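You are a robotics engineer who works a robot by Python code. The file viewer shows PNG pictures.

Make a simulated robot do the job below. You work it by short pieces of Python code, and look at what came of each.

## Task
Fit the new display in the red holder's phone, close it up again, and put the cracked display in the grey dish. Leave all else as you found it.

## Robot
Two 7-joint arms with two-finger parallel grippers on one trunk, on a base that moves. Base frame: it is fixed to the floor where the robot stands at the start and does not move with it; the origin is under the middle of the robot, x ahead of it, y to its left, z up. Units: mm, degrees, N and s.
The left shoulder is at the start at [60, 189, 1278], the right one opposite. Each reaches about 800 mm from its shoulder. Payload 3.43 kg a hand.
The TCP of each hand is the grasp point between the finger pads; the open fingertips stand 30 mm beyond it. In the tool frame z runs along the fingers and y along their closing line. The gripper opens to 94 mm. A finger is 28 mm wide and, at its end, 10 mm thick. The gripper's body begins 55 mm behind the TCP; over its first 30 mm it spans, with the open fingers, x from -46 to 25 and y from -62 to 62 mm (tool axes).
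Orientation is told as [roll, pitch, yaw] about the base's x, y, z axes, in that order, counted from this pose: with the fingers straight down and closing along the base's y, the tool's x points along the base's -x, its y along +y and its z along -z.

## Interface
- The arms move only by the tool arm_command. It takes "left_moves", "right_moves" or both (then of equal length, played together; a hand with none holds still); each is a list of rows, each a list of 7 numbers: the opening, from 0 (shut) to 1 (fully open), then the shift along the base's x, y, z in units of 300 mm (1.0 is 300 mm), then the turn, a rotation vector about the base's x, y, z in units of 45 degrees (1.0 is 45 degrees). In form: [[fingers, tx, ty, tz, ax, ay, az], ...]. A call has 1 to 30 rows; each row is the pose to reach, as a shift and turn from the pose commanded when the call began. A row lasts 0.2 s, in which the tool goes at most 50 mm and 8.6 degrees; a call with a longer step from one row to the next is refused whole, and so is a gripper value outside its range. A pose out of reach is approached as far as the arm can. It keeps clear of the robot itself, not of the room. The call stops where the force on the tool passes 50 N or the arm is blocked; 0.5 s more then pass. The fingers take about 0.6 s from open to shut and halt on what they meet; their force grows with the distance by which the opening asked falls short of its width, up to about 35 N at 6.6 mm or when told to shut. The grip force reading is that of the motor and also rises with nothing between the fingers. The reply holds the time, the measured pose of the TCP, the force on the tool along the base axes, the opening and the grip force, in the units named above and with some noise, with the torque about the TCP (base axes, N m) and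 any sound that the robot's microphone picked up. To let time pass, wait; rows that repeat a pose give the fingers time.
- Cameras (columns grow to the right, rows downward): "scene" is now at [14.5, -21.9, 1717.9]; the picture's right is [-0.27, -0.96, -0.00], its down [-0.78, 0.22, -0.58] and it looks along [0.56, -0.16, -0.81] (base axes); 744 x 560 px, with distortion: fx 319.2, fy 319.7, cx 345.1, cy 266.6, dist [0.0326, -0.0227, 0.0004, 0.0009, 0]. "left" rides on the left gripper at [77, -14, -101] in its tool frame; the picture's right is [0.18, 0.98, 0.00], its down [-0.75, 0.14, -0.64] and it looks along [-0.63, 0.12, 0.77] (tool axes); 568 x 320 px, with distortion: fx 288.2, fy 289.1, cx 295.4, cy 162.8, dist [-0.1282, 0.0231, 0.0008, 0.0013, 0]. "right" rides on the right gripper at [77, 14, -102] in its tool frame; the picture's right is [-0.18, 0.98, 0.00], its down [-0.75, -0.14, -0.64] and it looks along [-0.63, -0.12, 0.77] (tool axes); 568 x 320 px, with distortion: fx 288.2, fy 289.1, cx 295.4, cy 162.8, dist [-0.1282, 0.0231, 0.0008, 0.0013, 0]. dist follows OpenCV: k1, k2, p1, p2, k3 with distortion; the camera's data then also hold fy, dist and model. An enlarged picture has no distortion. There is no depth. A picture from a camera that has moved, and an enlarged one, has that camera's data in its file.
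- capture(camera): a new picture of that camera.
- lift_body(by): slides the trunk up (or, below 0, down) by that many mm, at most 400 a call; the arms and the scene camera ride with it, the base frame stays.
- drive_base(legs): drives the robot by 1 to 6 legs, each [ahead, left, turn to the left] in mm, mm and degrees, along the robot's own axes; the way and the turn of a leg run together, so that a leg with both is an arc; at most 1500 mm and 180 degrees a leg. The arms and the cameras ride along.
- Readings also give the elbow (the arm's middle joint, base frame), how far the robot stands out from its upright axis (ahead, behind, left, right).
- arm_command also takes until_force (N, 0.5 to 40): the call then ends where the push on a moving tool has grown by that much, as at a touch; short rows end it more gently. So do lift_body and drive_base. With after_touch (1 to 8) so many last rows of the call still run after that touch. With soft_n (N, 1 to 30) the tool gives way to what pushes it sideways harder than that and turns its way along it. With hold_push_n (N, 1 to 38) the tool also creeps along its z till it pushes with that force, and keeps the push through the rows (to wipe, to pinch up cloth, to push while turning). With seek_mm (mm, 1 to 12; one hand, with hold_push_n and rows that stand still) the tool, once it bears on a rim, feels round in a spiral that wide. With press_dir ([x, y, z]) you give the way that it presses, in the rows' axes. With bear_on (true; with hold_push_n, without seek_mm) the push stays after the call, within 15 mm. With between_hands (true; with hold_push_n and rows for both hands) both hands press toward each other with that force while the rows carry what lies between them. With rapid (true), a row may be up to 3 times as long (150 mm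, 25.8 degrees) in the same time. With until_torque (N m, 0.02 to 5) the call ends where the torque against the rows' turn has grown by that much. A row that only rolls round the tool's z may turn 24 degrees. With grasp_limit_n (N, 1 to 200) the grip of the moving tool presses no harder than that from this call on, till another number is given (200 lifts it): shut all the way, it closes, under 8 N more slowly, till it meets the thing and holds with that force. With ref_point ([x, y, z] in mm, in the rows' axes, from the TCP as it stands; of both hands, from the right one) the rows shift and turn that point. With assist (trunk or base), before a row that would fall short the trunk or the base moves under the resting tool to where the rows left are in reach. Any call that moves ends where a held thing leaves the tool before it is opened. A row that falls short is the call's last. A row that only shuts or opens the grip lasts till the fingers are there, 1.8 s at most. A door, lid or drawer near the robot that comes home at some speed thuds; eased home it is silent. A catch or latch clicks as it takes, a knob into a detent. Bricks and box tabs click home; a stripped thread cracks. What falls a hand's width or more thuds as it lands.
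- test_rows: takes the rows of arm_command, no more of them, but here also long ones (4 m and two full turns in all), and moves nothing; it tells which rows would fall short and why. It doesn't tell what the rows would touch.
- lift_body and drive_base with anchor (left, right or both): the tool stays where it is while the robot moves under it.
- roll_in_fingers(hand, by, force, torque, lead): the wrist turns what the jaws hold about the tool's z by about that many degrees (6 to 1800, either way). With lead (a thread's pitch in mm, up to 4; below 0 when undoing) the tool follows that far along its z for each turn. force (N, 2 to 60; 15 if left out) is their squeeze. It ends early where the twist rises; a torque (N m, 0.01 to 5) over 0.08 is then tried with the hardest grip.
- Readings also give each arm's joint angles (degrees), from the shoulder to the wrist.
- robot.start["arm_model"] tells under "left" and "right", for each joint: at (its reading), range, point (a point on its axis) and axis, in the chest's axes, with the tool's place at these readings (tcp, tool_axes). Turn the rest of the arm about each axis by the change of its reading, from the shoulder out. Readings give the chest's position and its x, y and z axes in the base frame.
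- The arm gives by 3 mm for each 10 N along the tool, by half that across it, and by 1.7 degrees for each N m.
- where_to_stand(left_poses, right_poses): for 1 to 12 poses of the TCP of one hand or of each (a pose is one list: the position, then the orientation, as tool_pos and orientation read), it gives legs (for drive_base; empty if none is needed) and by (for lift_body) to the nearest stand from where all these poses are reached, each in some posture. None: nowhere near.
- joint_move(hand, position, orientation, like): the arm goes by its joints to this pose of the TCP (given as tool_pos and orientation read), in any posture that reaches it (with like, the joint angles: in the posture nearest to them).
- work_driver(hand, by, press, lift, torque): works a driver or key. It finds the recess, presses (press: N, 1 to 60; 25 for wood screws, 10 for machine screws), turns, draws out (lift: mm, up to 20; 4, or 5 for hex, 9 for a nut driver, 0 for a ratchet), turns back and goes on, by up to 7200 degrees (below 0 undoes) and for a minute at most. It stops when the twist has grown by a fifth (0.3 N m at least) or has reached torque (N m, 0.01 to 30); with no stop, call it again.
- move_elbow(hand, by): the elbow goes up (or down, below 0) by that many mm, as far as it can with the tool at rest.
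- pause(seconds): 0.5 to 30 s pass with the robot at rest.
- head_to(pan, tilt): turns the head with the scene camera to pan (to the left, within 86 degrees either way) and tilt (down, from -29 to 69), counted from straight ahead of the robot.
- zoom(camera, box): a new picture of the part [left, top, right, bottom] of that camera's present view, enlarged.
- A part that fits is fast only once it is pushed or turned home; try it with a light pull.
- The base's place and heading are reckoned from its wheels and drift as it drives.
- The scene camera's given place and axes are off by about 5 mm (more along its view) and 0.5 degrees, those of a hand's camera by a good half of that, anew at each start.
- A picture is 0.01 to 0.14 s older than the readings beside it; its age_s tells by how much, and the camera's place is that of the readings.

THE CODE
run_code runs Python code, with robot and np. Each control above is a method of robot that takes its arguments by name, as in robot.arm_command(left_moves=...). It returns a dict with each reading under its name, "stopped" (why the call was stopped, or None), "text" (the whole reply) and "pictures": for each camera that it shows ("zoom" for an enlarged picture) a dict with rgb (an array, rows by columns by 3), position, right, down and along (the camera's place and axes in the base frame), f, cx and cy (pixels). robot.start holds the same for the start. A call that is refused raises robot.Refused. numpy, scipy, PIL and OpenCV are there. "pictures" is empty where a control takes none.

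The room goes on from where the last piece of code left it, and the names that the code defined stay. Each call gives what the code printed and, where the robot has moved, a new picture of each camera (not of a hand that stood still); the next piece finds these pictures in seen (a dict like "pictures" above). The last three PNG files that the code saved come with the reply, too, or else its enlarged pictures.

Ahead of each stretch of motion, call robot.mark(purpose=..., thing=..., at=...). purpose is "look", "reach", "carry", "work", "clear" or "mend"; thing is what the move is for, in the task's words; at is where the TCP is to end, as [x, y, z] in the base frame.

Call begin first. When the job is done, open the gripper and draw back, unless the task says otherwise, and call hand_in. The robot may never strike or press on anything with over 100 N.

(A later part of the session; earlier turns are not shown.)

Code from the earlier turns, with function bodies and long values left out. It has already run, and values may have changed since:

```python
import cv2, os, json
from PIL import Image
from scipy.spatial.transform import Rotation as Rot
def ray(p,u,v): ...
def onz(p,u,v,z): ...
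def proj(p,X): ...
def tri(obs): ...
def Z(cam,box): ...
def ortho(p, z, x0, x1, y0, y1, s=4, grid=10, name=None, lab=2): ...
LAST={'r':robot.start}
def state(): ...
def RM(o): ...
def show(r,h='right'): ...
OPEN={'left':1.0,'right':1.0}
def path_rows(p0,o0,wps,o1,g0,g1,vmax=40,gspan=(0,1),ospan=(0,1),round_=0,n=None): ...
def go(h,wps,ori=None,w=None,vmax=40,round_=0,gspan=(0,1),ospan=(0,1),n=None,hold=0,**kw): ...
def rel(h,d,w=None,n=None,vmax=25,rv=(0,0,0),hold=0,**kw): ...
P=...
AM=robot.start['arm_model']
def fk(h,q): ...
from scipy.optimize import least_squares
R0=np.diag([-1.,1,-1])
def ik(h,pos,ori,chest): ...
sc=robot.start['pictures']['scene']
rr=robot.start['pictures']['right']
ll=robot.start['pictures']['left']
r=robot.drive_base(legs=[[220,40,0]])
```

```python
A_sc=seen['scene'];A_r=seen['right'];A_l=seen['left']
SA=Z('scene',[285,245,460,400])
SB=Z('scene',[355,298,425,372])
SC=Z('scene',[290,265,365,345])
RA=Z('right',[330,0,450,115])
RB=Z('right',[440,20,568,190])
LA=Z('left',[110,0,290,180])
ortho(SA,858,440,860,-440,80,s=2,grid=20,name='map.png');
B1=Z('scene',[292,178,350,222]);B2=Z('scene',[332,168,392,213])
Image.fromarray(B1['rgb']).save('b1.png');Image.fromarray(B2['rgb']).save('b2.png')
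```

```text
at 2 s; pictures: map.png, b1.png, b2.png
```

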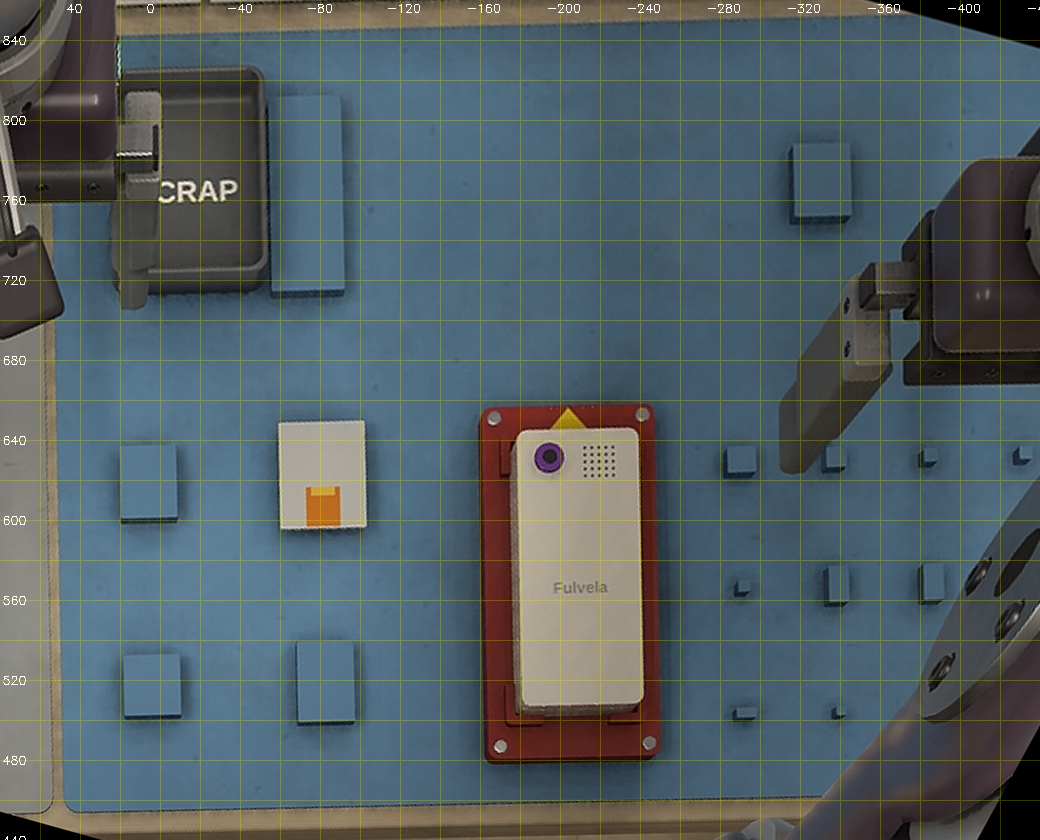

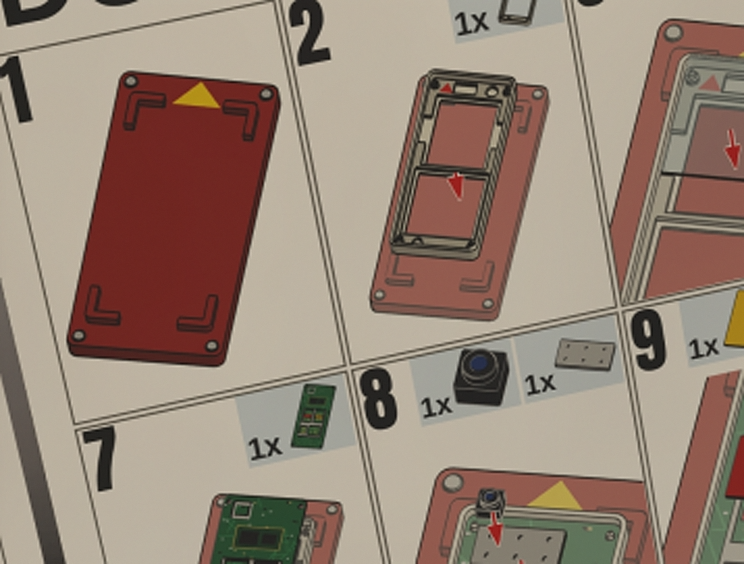

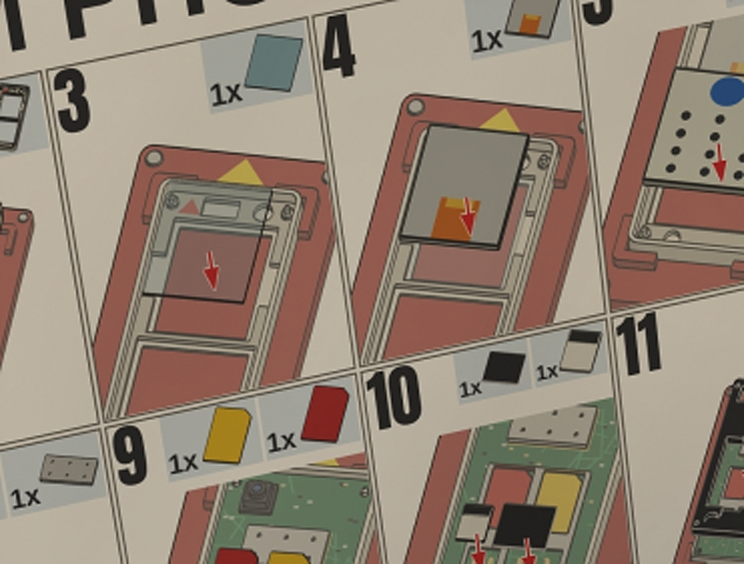

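```python
robot.mark(purpose='reach',thing="phone's back cover",at=[530,-203,965])
r=go('right',[[533,-215,1010],[530,-203,965]],ori=[0,0,1.2],round_=50)
```

```text
t 4.6 stop None pos [528.4, -200.9, 965.0] ori [-0.2, 0.0, 1.1] F [-0.5, 0.1, 0.1] T [0.0, 0.02, 0.01] w 93.7 gf 0.0
   > right joints allow a turn about the tool's z of: [350.0, -320.0]
at 5 s; pictures: scene, right
```

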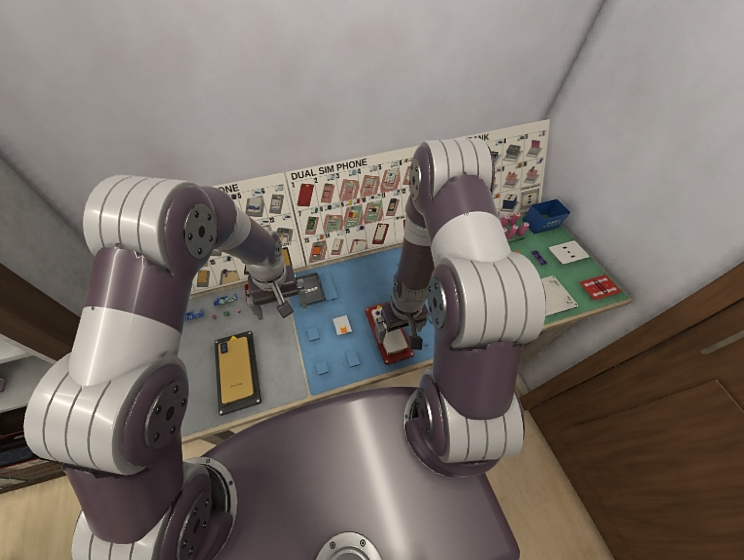

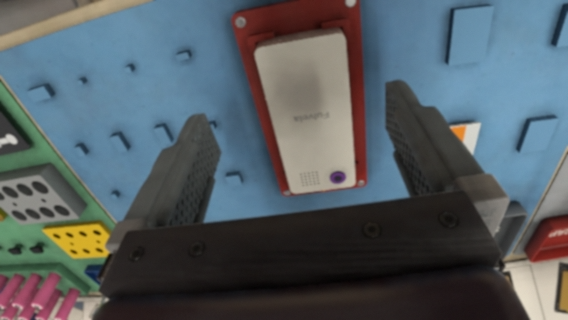

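```python
r=robot.capture(camera='right');print(r['text']);B_r=r['pictures']['right']
print({k:v for k,v in B_r.items() if k!='rgb'})
V1=Z('right',[225,0,375,85]);V2=Z('right',[255,130,385,205]);V3=Z('right',[170,60,470,230])
V0=Z('right',[200,0,400,205])
print({k:v for k,v in V1.items() if k!='rgb'})
Image.fromarray(V1['rgb']).save('a.png');Image.fromarray(V2['rgb']).save('b.png');Image.fromarray(V3['rgb']).save('c.png')
```

```text
taken
{'position': array([ 451.6, -188.2, 1067.7]), 'right': array([ 0.17,  0.99, -0.  ]), 'down': array([ 0.76, -0.12,  0.64]), 'along': array([ 0.63, -0.11, -0.77]), 'f': 288.2, 'cx': 295.4, 'cy': 162.8, 'fy': 289.1, 'dist': array([-0.13,  0.02,  0.  ,  0.  ,  0.  ]), 'model': 'radial', 'age_s': 0.033}
{'position': array([ 451.6, -188.2, 1067.7]), 'right': array([ 0.17,  0.99, -0.  ]), 'down': array([ 0.76, -0.12,  0.64]), 'along': array([ 0.63, -0.11, -0.77]), 'f': 989.6, 'cx': 267.7, 'cy': 588.1, 'age_s': 0.033}
at 5 s; pictures: a.png, b.png, c.png
```

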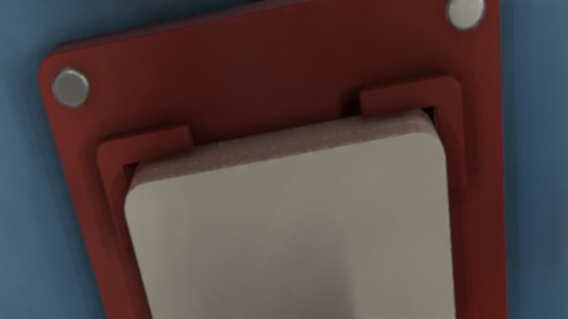

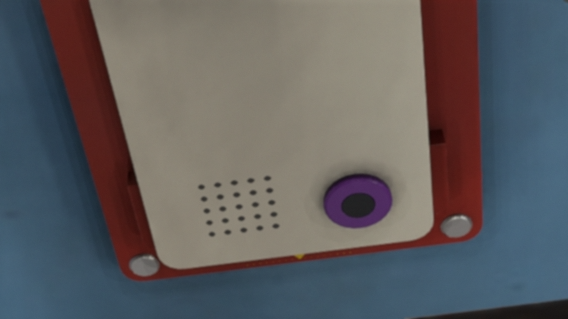

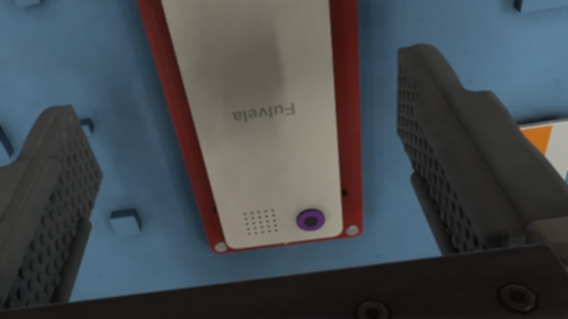

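```python
def tool(r,h='right'):
    return np.array(r[h+'_tool_pos'],float),RM(r[h+'_orientation']).as_matrix()@R0
def cam_in_tool(p,r,h='right'):
    t,Rm=tool(r,h);q=dict(p)
    q['position']=Rm.T@(p['position']-t)
    for k in('right','down','along'): q[k]=Rm.T@p[k]
    return q
F1=Z('right',[150,105,260,200]);F2=Z('right',[350,70,460,170])
for F,n in((F1,'a.png'),(F2,'b.png')):
    c=cam_in_tool(F,state());print(c['position'])
    im=cv2.resize(F['rgb'],None,fx=2,fy=2,interpolation=cv2.INTER_CUBIC)
    im=np.clip(im.astype(float)*1.8,0,255).astype(np.uint8)
    for sy in(-1,1):
        for x in(-14,-7,0,7,14):
            for z in(30,20,10,0):
                u,v=proj(c,[x,sy*46.85,z])[0];cv2.circle(im,(int(u*2+.5),int(v*2+.5)),2,(255,0,0),-1)
    Image.fromarray(im).save(n)
SF=Z('scene',[365,295,435,355]);Image.fromarray(SF['rgb']).save('c.png')
```

```text
[  76.54   13.81 -102.75]
[  76.54   13.81 -102.75]
at 5 s; pictures: a.png, b.png, c.png
```

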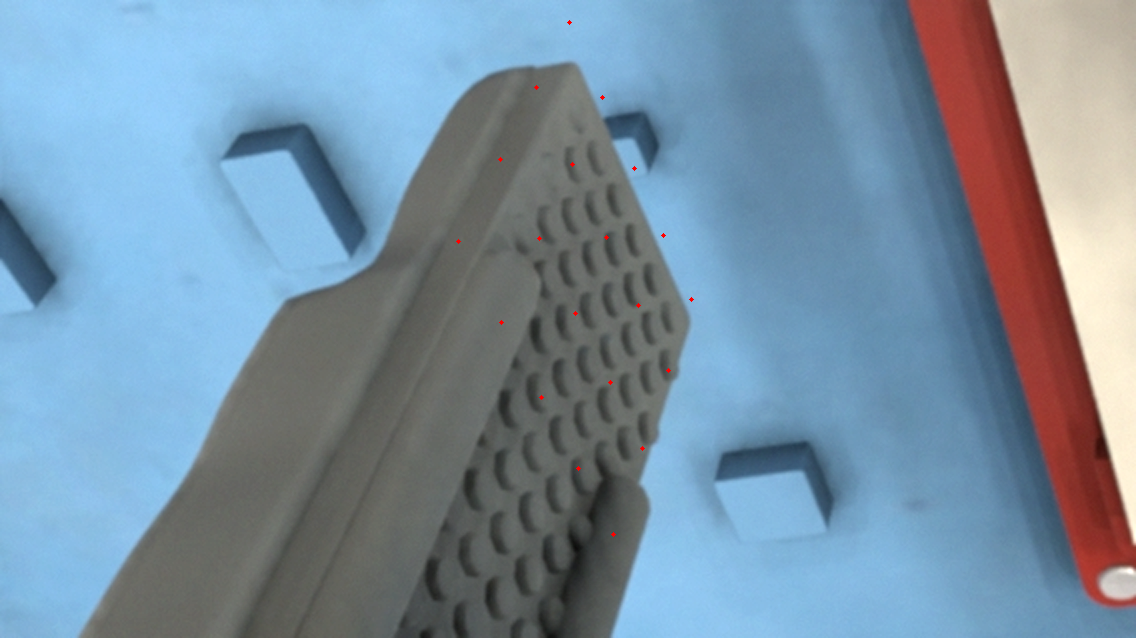

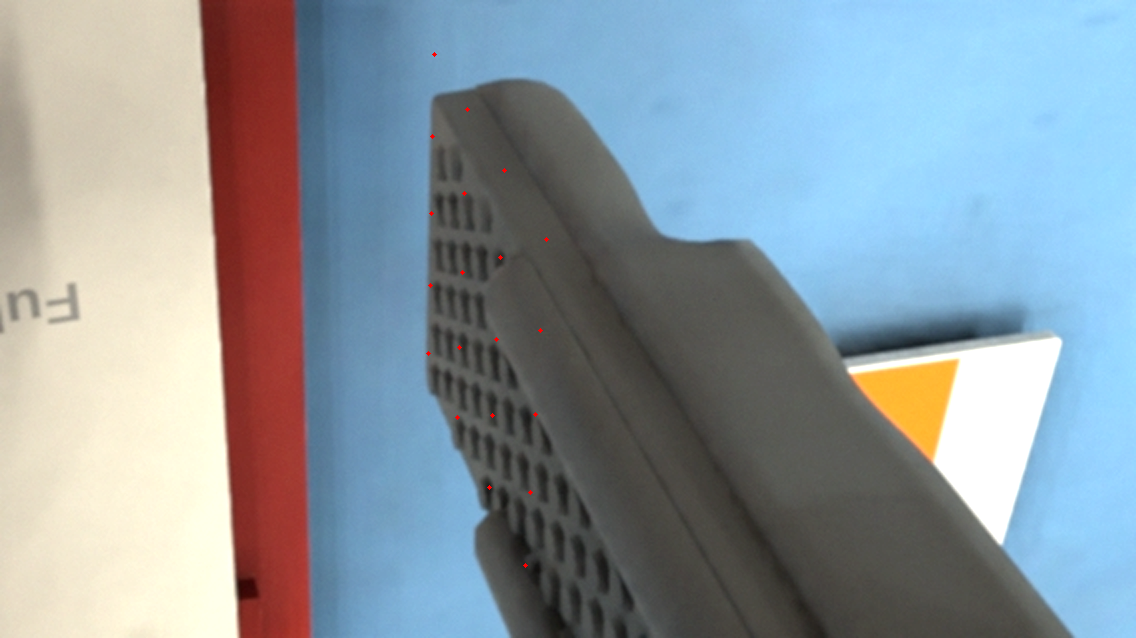

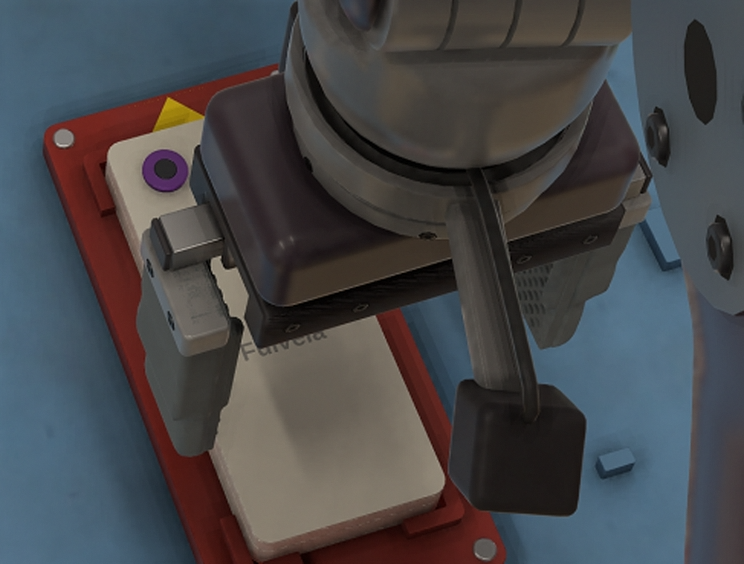

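```python
def big(p,n,k=2,gain=1.0):
    im=cv2.resize(p['rgb'],None,fx=k,fy=k,interpolation=cv2.INTER_CUBIC)
    Image.fromarray(np.clip(im.astype(float)*gain,0,255).astype(np.uint8)).save(n)
big(RA,'a.png');big(V2,'b.png');big(V1,'c.png')
stB=state()
print(A_r['position'],RA['position'])
```

```text
[ 475.5 -277.5 1173.7] [ 475.5 -277.5 1173.7]
at 5 s; pictures: a.png, b.png, c.png
```

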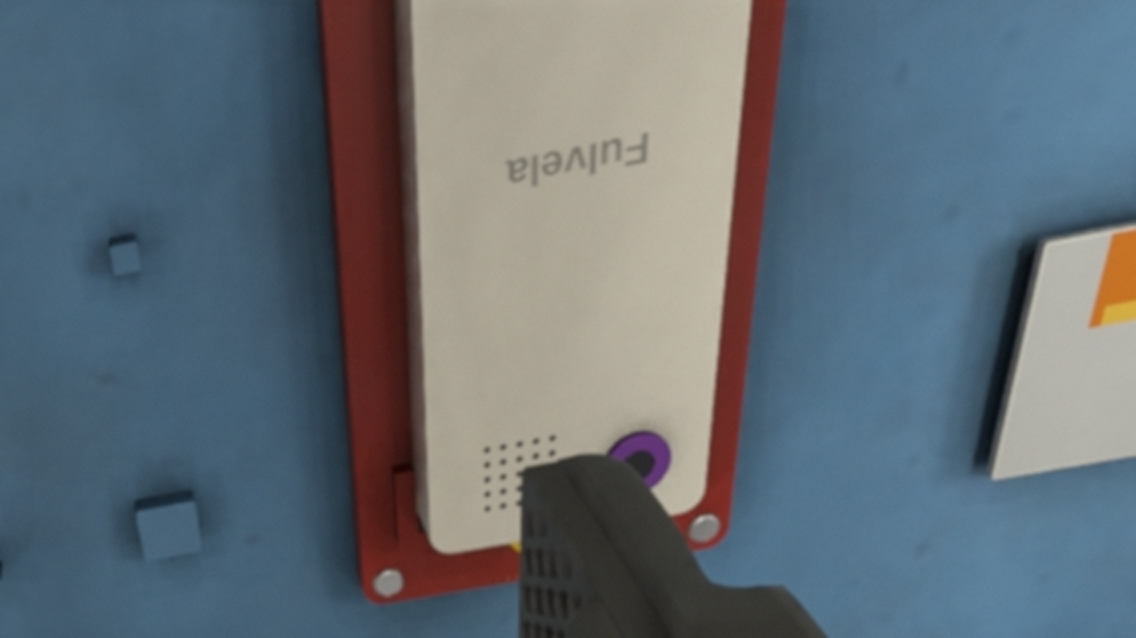

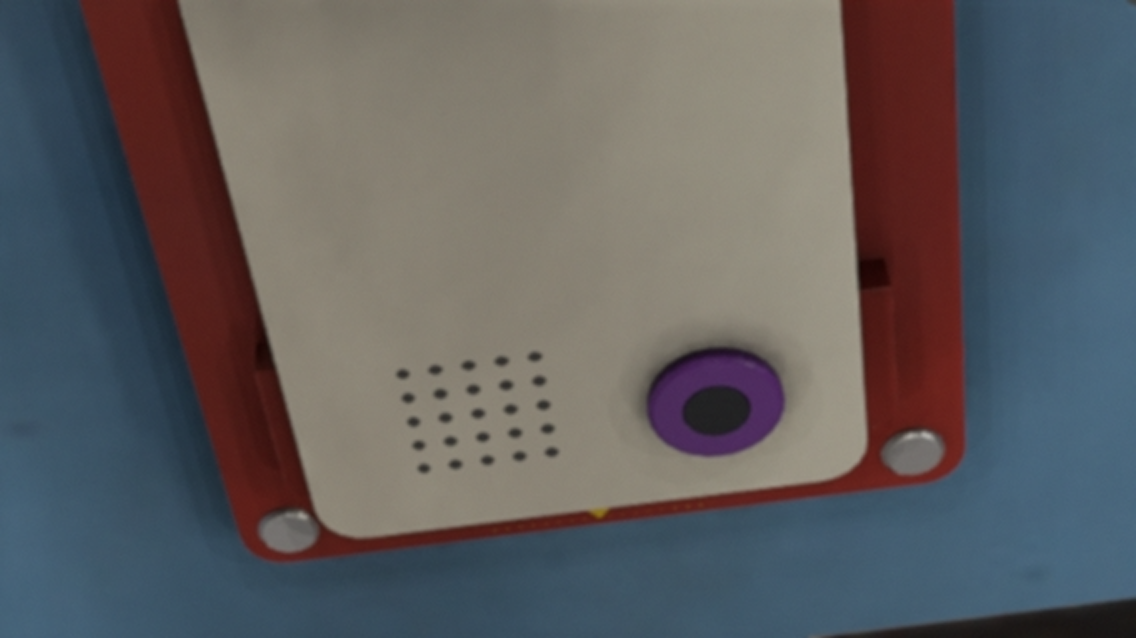

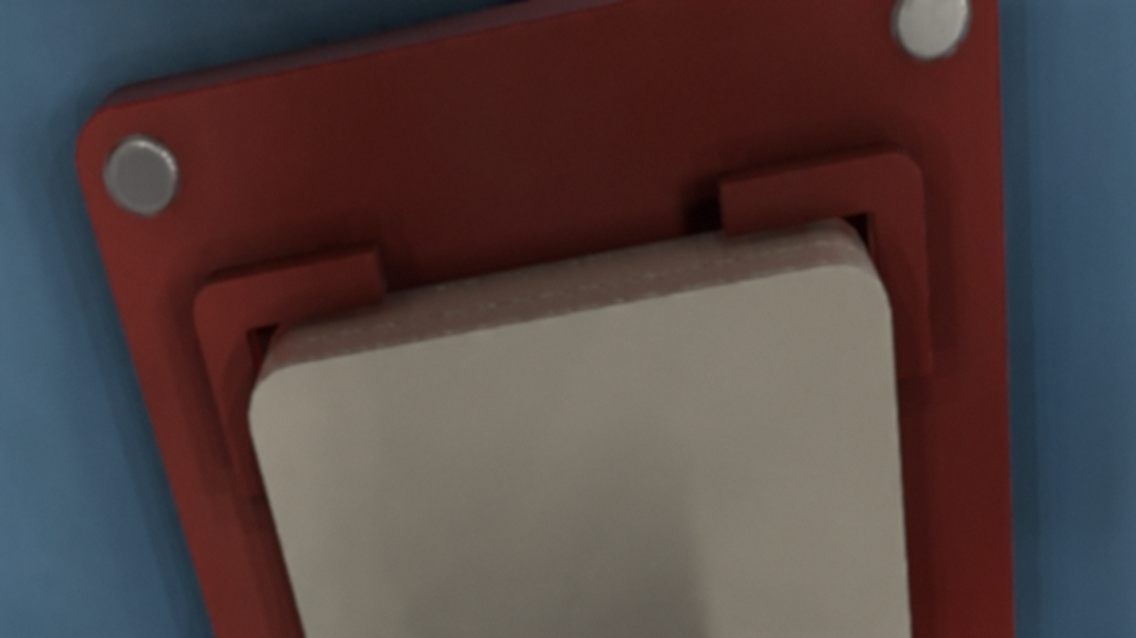

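```python
np.set_printoptions(precision=3)
for i in range(5):
    r=robot.capture(camera='right');p=r['pictures']['right'];print([k for k in r.keys()],p['position'],p['right'],p['along'])
print(seen['right']['position'],stB['pictures'].keys(), stB['right_tool_pos'])
print(stB['text'])
for s in (robot.start,stB):
    p,Rm,_=fk('right',s['right_joint angles']);C=np.array(s['chest axes']).T
    print(np.array(s['chest position'])+C@p,s['right_tool_pos'])
```

```text
['stopped', 'text', 'taken', 'pictures'] [ 451.6 -188.2 1067.7] [ 0.165  0.986 -0.004] [ 0.632 -0.108 -0.768]
['stopped', 'text', 'taken', 'pictures'] [ 451.6 -188.2 1067.7] [ 0.165  0.986 -0.004] [ 0.632 -0.108 -0.768]
['stopped', 'text', 'taken', 'pictures'] [ 451.6 -188.2 1067.7] [ 0.165  0.986 -0.004] [ 0.632 -0.108 -0.768]
['stopped', 'text', 'taken', 'pictures'] [ 451.6 -188.2 1067.7] [ 0.165  0.986 -0.004] [ 0.632 -0.108 -0.768]
['stopped', 'text', 'taken', 'pictures'] [ 451.6 -188.2 1067.7] [ 0.165  0.986 -0.004] [ 0.632 -0.108 -0.768]
[ 451.6 -188.2 1067.7] dict_keys([]) [528.4, -200.9, 965.0]
time: 4.6
left_tool_pos: [629.4, 69.0, 1057.7]
left_orientation: [0.1, 0.1, 0.0]
left_force: [0.5, -0.3, -0.2]
left_torque: [0.02, 0.01, -0.02]
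left_grip_width: 93.8
left_gripper_force: 0.0
left_joint angles: [-24.5, 31.6, 19.7, 100.8, -0.1, 28.0, 24.5]
left_elbow: [482.1, 132.9, 1485.6]
right_tool_pos: [528.4, -200.9, 965.0]
right_orientation: [-0.2, 0.0, 1.1]
right_force: [-0.5, 0.1, 0.1]
right_torque: [0.0, 0.02, 0.01]
right_grip_width: 93.7
right_gripper_force: 0.0
right_joint angles: [11.8, 30.4, 36.8, 116.7, 3.0, -4.0, -15.6]
right_elbow: [509.9, -198.9, 1443.6]
right joints allow a turn about the tool's z of: [350.0, -320.0]
trunk travel left (down, up): [-850.0, 140.0]
robot x, y, heading: [215.6, 40.0, 0.3]
stands out: [466.0, 257.0, 275.0, 305.0]
chest position: [217.8, 39.1, 1277.4]
chest axes: [[1.0, 0.0027, -0.0016], [-0.0027, 1.0, 0.0007], [0.0016, -0.0007, 1.0]]
head pan, tilt: [-15.7, 54.4]
[ 335.497 -330.273 1072.833] [338.2, -331.6, 1071.5]
[ 527.616 -201.02   967.066] [528.4, -200.9, 965.0]
at 5 s; pictures: none, as the robot has not moved
```

```python
def Rc(p):
    M=np.stack([p['right'],p['down'],p['along']],1);U,_,Vt=np.linalg.svd(M);return U@Vt
stA={'right_tool_pos':[553.3,-291.3,1072.4],'right_orientation':[0.1,0.0,0.2]}
ms=[]
for p,s in ((robot.start['pictures']['right'],robot.start),(A_r,stA),(B_r,stB)):
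    t,Rm=tool(s);ms.append(Rm.T@Rc(p));print(Rm.T@(p['position']-t),Rot.from_matrix(ms[-1]).as_rotvec(degrees=True))
RMOUNT=Rot.from_matrix(np.array(ms)).mean().as_matrix();PM=np.array([77.4,14,-102.])
def hand(p):
    Rh=Rc(p)@RMOUNT.T;return p['position']-Rh@PM,Rh
def handpose(p):
    t,Rh=hand(p);return t,Rot.from_matrix(Rh@R0.T).as_euler('xyz',degrees=True)
CAL=np.zeros(6)
def cor(p,c=None):
    c=CAL if c is None else c
    t,Rh=hand(p);q=dict(p)
    q['position']=t+Rh@(PM+c[:3]);M=Rh@Rot.from_rotvec(c[3:],degrees=True).as_matrix()@RMOUNT
    q['right'],q['down'],q['along']=M.T
    return q
def h2(u,v,k=2): return ((u+.5)/k-.5,(v+.5)/k-.5)
TIPS=[(F1,h2(575,63),1,-1,46.85),(F1,h2(690,321),-1,-1,46.85),(F2,h2(434,95),1,1,46.85),(F2,h2(428,391),-1,1,46.85)]
OBS={'sFR':[(RA,h2(388,583)),(V2,h2(288,532))],'sFL':[(RA,h2(705,528)),(V2,h2(912,454))],
 'd00':[(RA,h2(487,450)),(V2,h2(402.5,374))],'d04':[(RA,h2(552.5,438)),(V2,h2(535,356.5))],'d40':[(RA,h2(488,509)),(V2,h2(424,468.5))]}
def bundle():
    names=list(OBS);X0=[tri([(p,*uv) for p,uv in OBS[n]])[0] for n in names]
    def f(x):
        c=x[:6];a=x[6];res=[c[:3]/2,c[3:]/.25,[(a-13)/.7]]
        for p,uv,sx,sy,w in TIPS:
            t,Rh=hand(p);res.append((proj(cor(p,c),t+Rh@[sx*a,sy*w,30])[0]-uv)/p['f']*160/.2)
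        for i,n in enumerate(names):
            X=x[7+3*i:10+3*i]
            for p,uv in OBS[n]: res.append((proj(cor(p,c),X)[0]-uv)/p['f']*np.linalg.norm(X-p['position'])/.2)
        return np.concatenate(res)
    s=least_squares(f,np.r_[np.zeros(6),13,np.ravel(X0)])
    sd=np.sqrt(np.diag(np.linalg.inv(s.jac.T@s.jac)))
    print('cal',s.x[:7],'sd',sd[:7],'rms',np.sqrt(np.mean(s.fun**2)),'tips',s.fun[7:7+2*len(TIPS)].round(1))
    LM={n:s.x[7+3*i:10+3*i] for i,n in enumerate(names)}
    for i,n in enumerate(names): print(n,LM[n],sd[7+3*i:10+3*i])
    return s.x[:6],LM
CAL,LM=bundle()
print(handpose(B_r),handpose(A_r))
```

```text
[  78.378   13.9   -101.863] [-28.967 -34.936  96.007]
[  77.751   14.248 -101.275] [-28.947 -34.949  96.161]
[  76.542   13.813 -102.749] [-28.876 -34.798  96.065]
cal [ 2.854 -1.281  1.21  -0.453 -0.409 -0.321 13.779] sd [0.486 0.463 0.406 0.118 0.199 0.134 0.113] rms 1.059404888002382 tips [-0.6 -0.4  1.   3.2  0.2  0.7 -0.6 -3.5]
sFR [ 651.183 -229.529  868.059] [0.964 0.483 0.702]
sFL [ 649.544 -157.002  869.069] [1.176 0.391 0.903]
d00 [ 613.52  -210.601  884.715] [0.899 0.352 0.774]
d04 [ 613.327 -197.065  884.748] [0.94  0.332 0.823]
d40 [ 627.118 -210.31   884.834] [0.919 0.379 0.736]
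(array([ 529.108, -200.982,  965.622]), array([-0.178,  0.091,  1.137])) (array([ 552.995, -291.165, 1071.726]), array([ 0.107, -0.039,  0.108]))
at 5 s; pictures: none, as the robot has not moved
```

```python
ortho(cor(V0),884.7,490,650,-240,-150,s=6,grid=5,name='a.png');
V4=Z('right',[265,18,325,52])
big(V4,'b.png',gain=1.8)
```

```text
at 5 s; pictures: a.png, b.png
```

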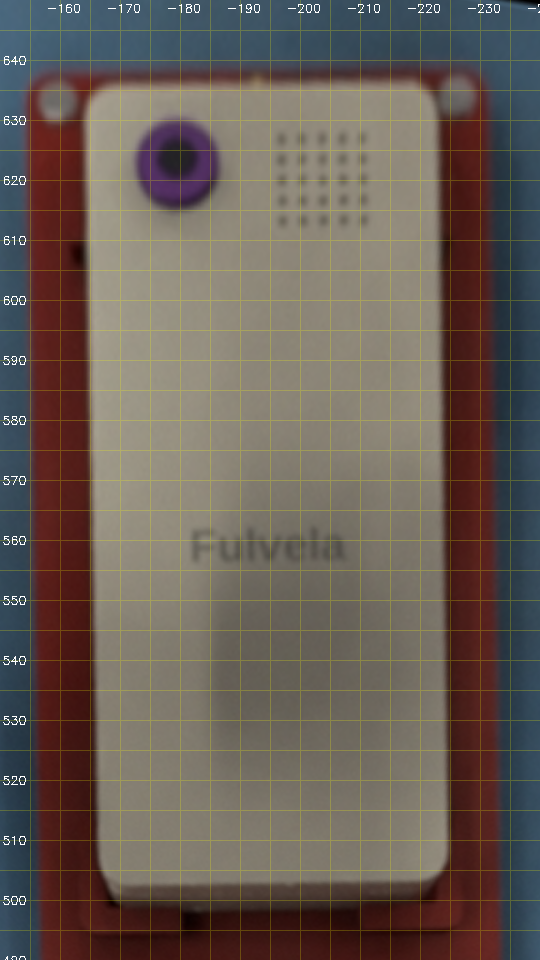

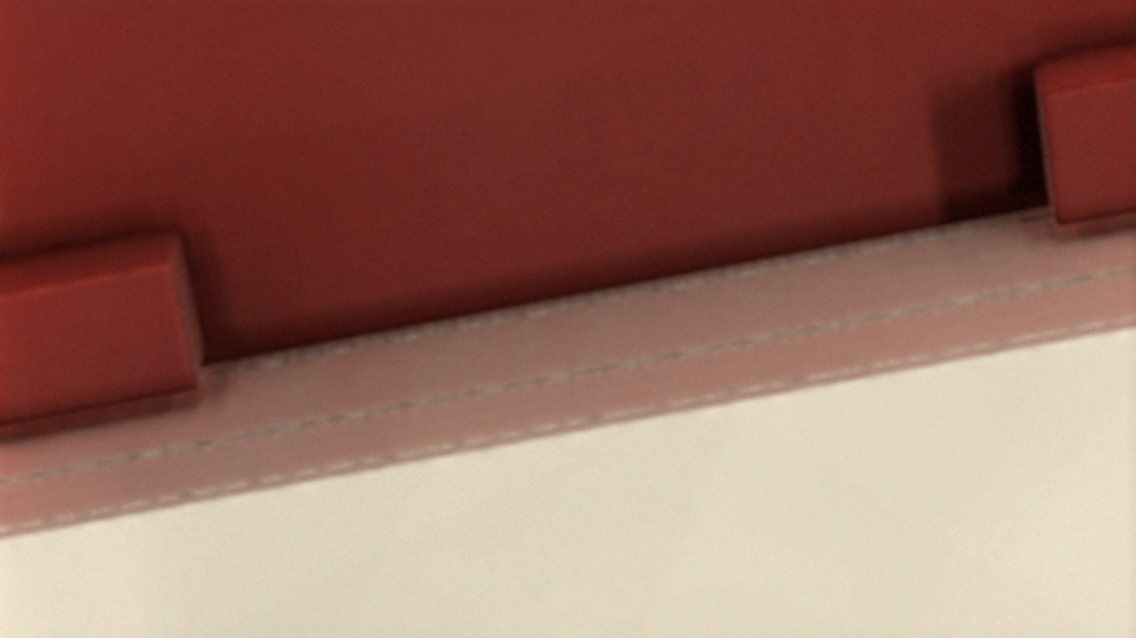

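```python
def cur(h='right'):
    p=robot.capture(camera=h)['pictures'][h];return handpose(p)
def go(h,wps,ori=None,w=None,vmax=40,round_=0,gspan=(0,1),ospan=(0,1),n=None,hold=0,**kw):
    if h=='right': p0,o0=cur()
    else: r=state();p0=r[h+'_tool_pos'];o0=r[h+'_orientation']
    if np.ndim(wps)==1: wps=[wps]
    g1=OPEN[h] if w is None else min(1,w/94)
    rows=path_rows(p0,o0,wps,o0 if ori is None else ori,OPEN[h],g1,vmax,gspan,ospan,round_,n)
    rows+= [rows[-1]]*hold
    r=robot.arm_command(**{h+'_moves':rows},**kw);LAST['r']=r;OPEN[h]=g1;show(r,h)
    if h=='right': print('  cam-pose',*cur())
    return r
def show(r,h='right'):
    print('t',r['time'],'stop',r['stopped'],'pos',r[h+'_tool_pos'],'ori',r[h+'_orientation'],'F',r[h+'_force'],'T',r[h+'_torque'],'w',r[h+'_grip_width'],'gf',r[h+'_gripper_force'])
    for l in r['text'].split('\n'):
        if not any(l.startswith(k) for k in ('time','left_','right_','right joints','left joints','trunk','robot x','stands','chest','head')) and l.strip(): print('   >',l)
np.set_printoptions(precision=2)
robot.mark(purpose='reach',thing="phone's back cover",at=[569.5,-194.5,910])
r=go('right',[[569.5,-194.5,945],[569.5,-194.5,922]],ori=[0,0,0.95],w=72,round_=20,vmax=25)
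C0=Z('right',[190,10,420,215]);C1=Z('right',[255,95,385,170])
big(C0,'a.png');big(C1,'b.png')
```

```text
t 6.3 stop None pos [570.5, -195.5, 921.3] ori [0.2, 0.0, 1.0] F [0.7, 0.1, -0.8] T [-0.04, -0.02, -0.02] w 72.2 gf 0.0
  cam-pose [ 570.56 -194.15  922.44] [ 0.17 -0.13  0.99]
at 6 s; pictures: scene, right, a.png, b.png
```

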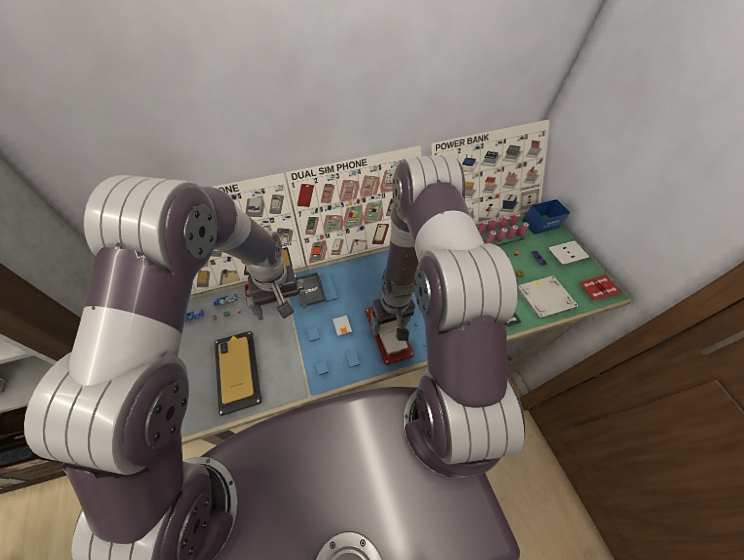

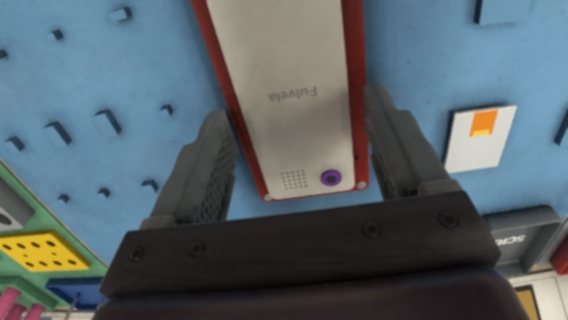

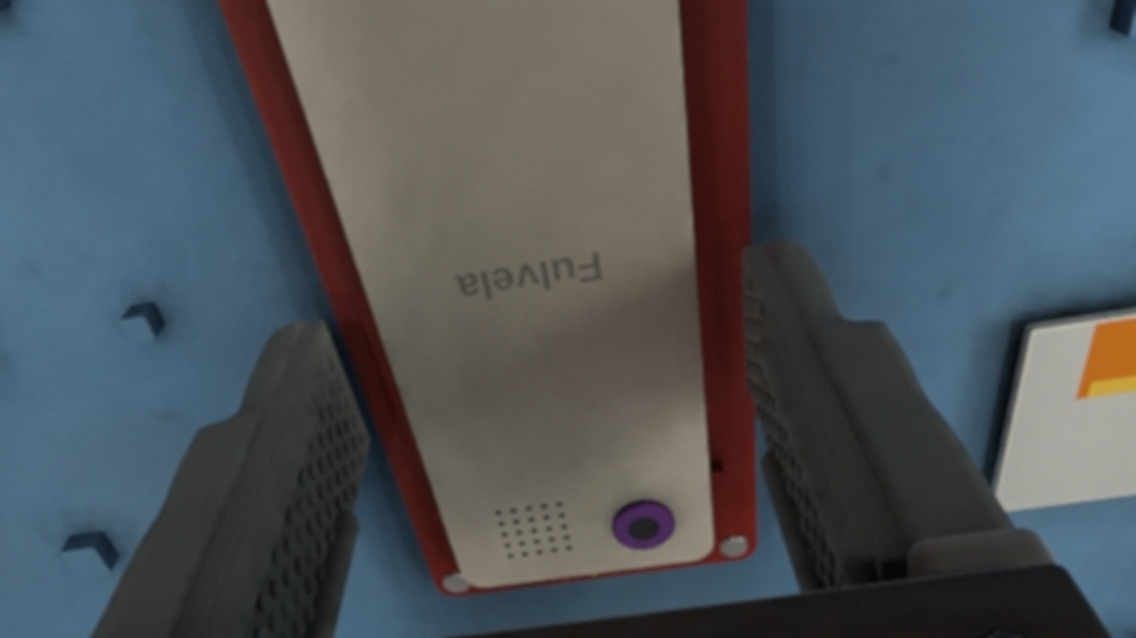

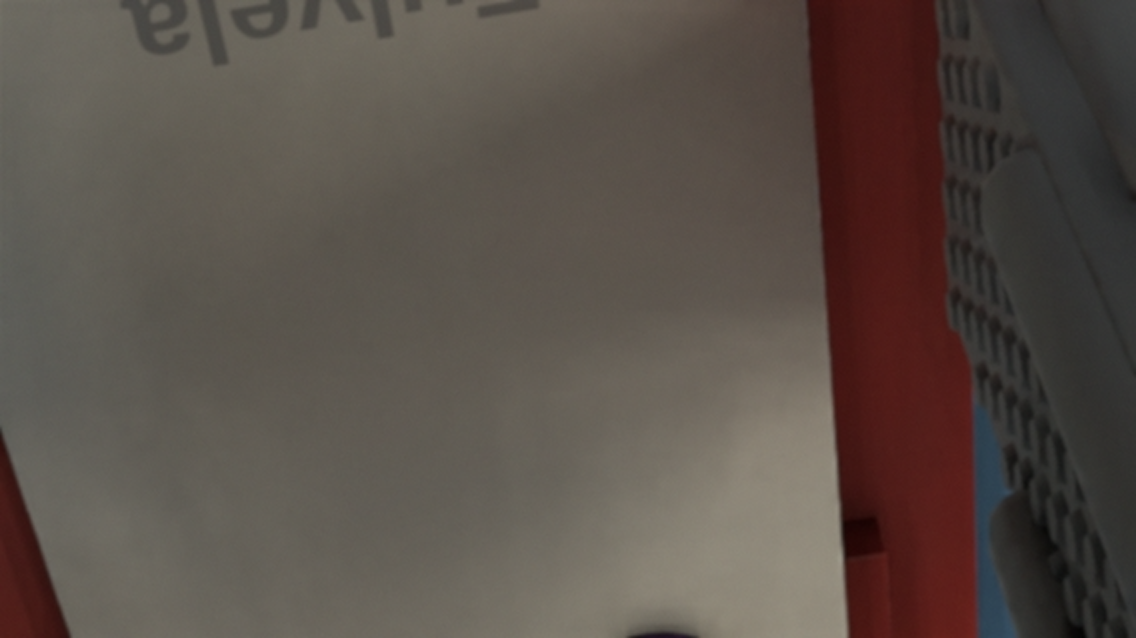

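```python
C2=Z('right',[255,150,380,210]);big(C2,'a.png')
C3=Z('right',[195,75,405,185]);big(C3,'b.png',gain=1.6)
print(seen['right']['position'],C2['position'])
ortho(cor(C0),884.7,510,650,-240,-150,s=6,grid=5,name='c.png');
```

```text
[ 492.7 -181.8 1024.3] [ 492.7 -181.8 1024.3]
at 6 s; pictures: a.png, b.png, c.png
```

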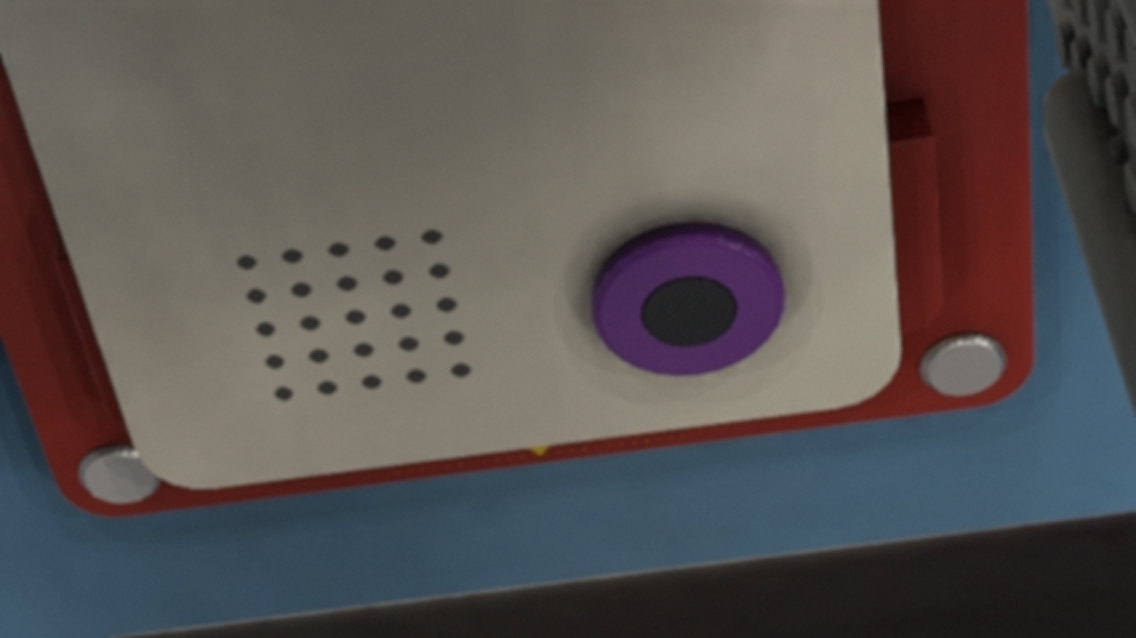

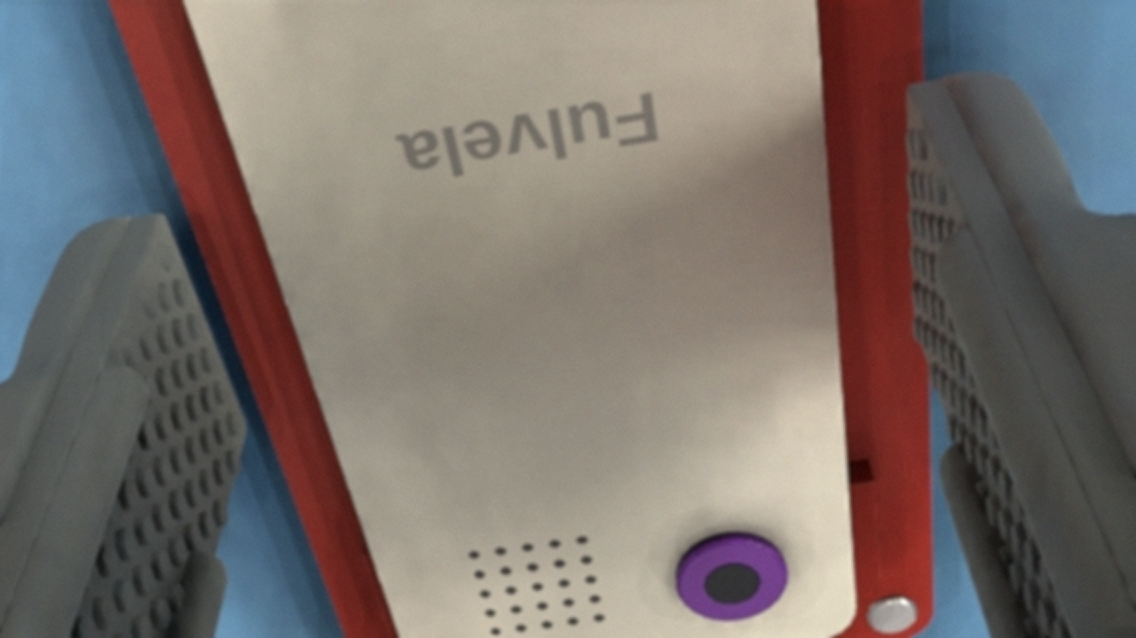

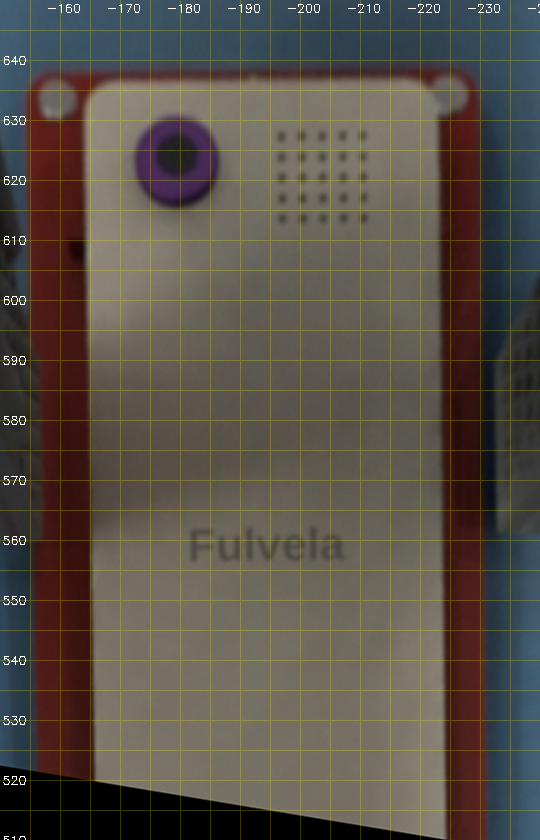

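```python
OBS['sFL'].append((C2,h2(962,368)));OBS['sFR'].append((C2,h2(119,477)))
OBS['d00'].append((C2,h2(246.5,262.5)));OBS['d04'].append((C2,h2(431.5,237)));OBS['d40'].append((C2,h2(283.5,393.5)))
TIPS+=[(C3,h2(163,215),1,-1,36.1),(C3,h2(246,428),-1,-1,36.1),(C3,h2(907,86),1,1,36.1),(C3,h2(915,338),-1,1,36.1)]
CAL,LM=bundle()
ztop=np.mean([LM[k][2] for k in('d00','d04','d40')]);print(ztop)
c=cor(V4);T=onz(c,*h2(568,433),ztop);print(T)
for v in (424,377,297):
    o,d=ray(c,*h2(568,v));print(o+d*(T[0]-o[0])/d[0])
```

```text
cal [ 3.55 -1.28  1.41 -0.42 -0.65 -0.41 13.84] sd [0.26 0.27 0.26 0.07 0.1  0.09 0.08] rms 1.0941120310047012 tips [-0.6 -0.7  1.   3.  -0.1  1.3 -1.2 -2.9 -0.8 -0.9  0.7  2.6  1.   0.7 -0.  -3.1]
sFR [ 651.68 -229.43  868.61] [0.63 0.29 0.55]
sFL [ 650.2  -156.7   869.21] [0.78 0.23 0.71]
d00 [ 614.08 -210.49  884.76] [0.58 0.21 0.61]
d04 [ 613.89 -196.92  884.75] [0.61 0.19 0.65]
d40 [ 627.63 -210.2   885.01] [0.6  0.22 0.58]
884.8436954717398
[ 503.08 -197.66  884.84]
[ 503.08 -197.66  883.85]
[ 503.08 -197.64  878.54]
[ 503.08 -197.6   868.92]
at 6 s; pictures: none, as the robot has not moved
```

```python
r=go('right',[570,-194.4,910.0],ori=[0,0,0.95],w=66,vmax=10)
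robot.mark(purpose='work',thing="phone's back cover",at=[570,-194.4,910])
r=rel('right',[0,0,0],w=0,n=1,grasp_limit_n=15)
print(cur())
D0=Z('right',[195,75,405,200]);big(D0,'b.png',gain=1.6)
SF=Z('scene',[365,300,425,370]);Image.fromarray(SF['rgb']).save('c.png')
```

```text
t 7.2 stop None pos [569.7, -195.7, 909.6] ori [0.3, 0.1, 1.0] F [0.1, -1.0, 0.0] T [0.02, 0.0, 0.01] w 66.0 gf 0.0
  cam-pose [ 571.16 -194.11  909.93] [ 0.23 -0.07  1.1 ]
t 7.9 stop None pos [569.3, -195.0, 909.8] ori [0.0, 0.3, 1.0] F [0.1, 2.1, -0.4] T [0.0, -0.02, 0.0] w 57.7 gf 13.2
(array([ 569.92, -193.74,  910.48]), array([0.06, 0.23, 1.01]))
at 8 s; pictures: scene, right, b.png, c.png
```

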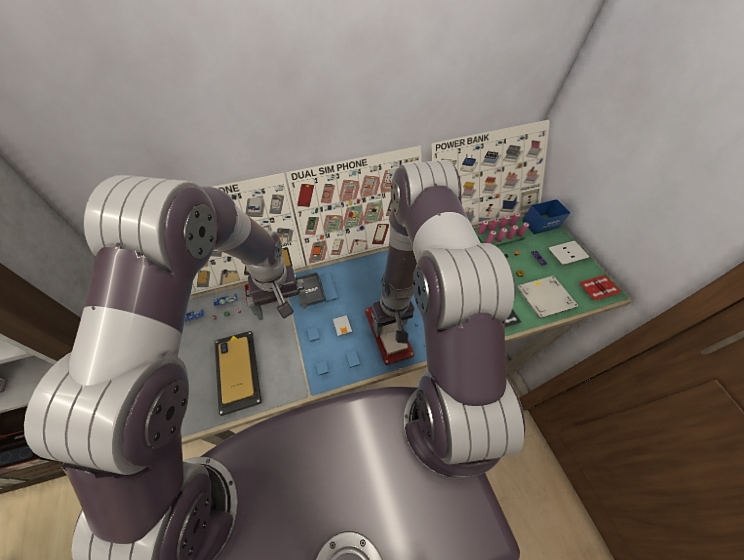

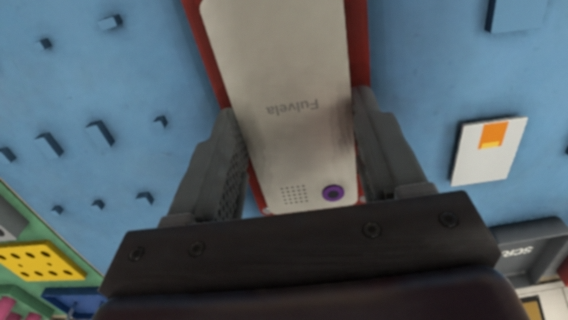

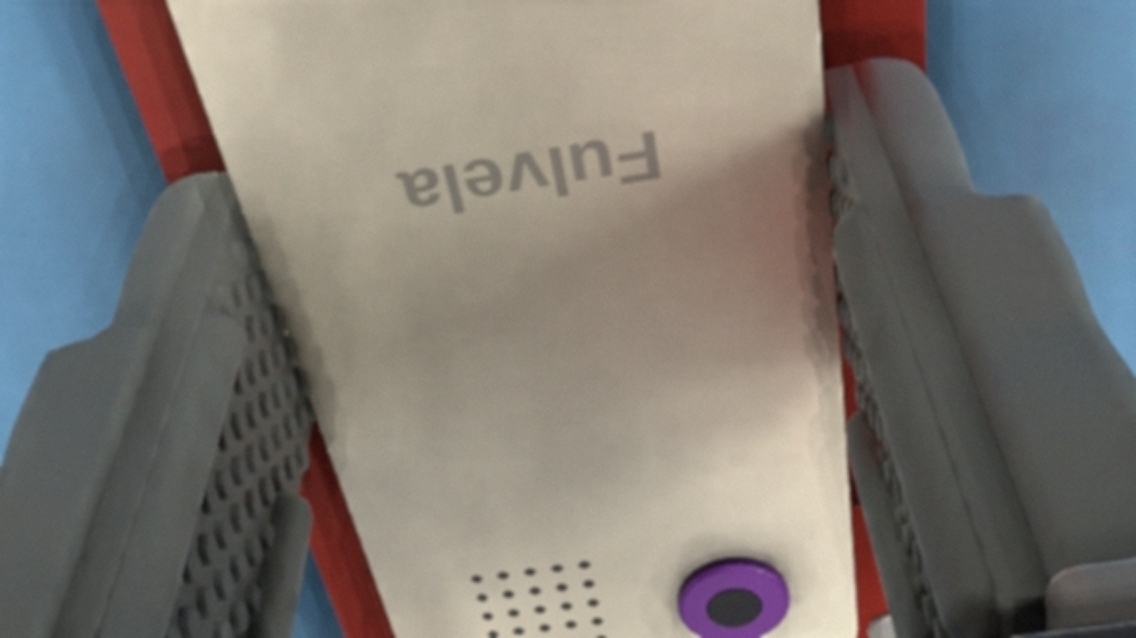

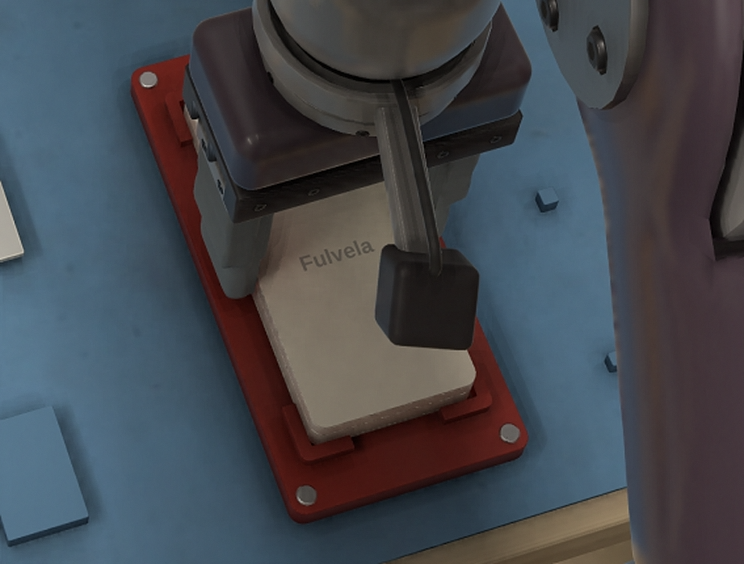

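```python
G={}
G['cover']=cur();Dref=Z('right',[190,0,400,215])
r=rel('right',[0,0,10],n=5,until_force=14)
print(cur())
D1=Z('right',[190,0,400,215]);big(D1,'b.png',gain=1.4)
SF=Z('scene',[375,325,420,368]);Image.fromarray(SF['rgb']).save('c.png')
```

```text
t 9.6 stop None pos [569.1, -195.5, 918.4] ori [0.1, 0.3, 1.0] F [0.8, -0.2, -0.5] T [0.03, 0.0, 0.04] w 57.7 gf 13.1
   > heard: pop, pop
(array([ 569.36, -194.99,  919.63]), array([0.05, 0.27, 0.99]))
at 10 s; pictures: scene, right, b.png, c.png
```

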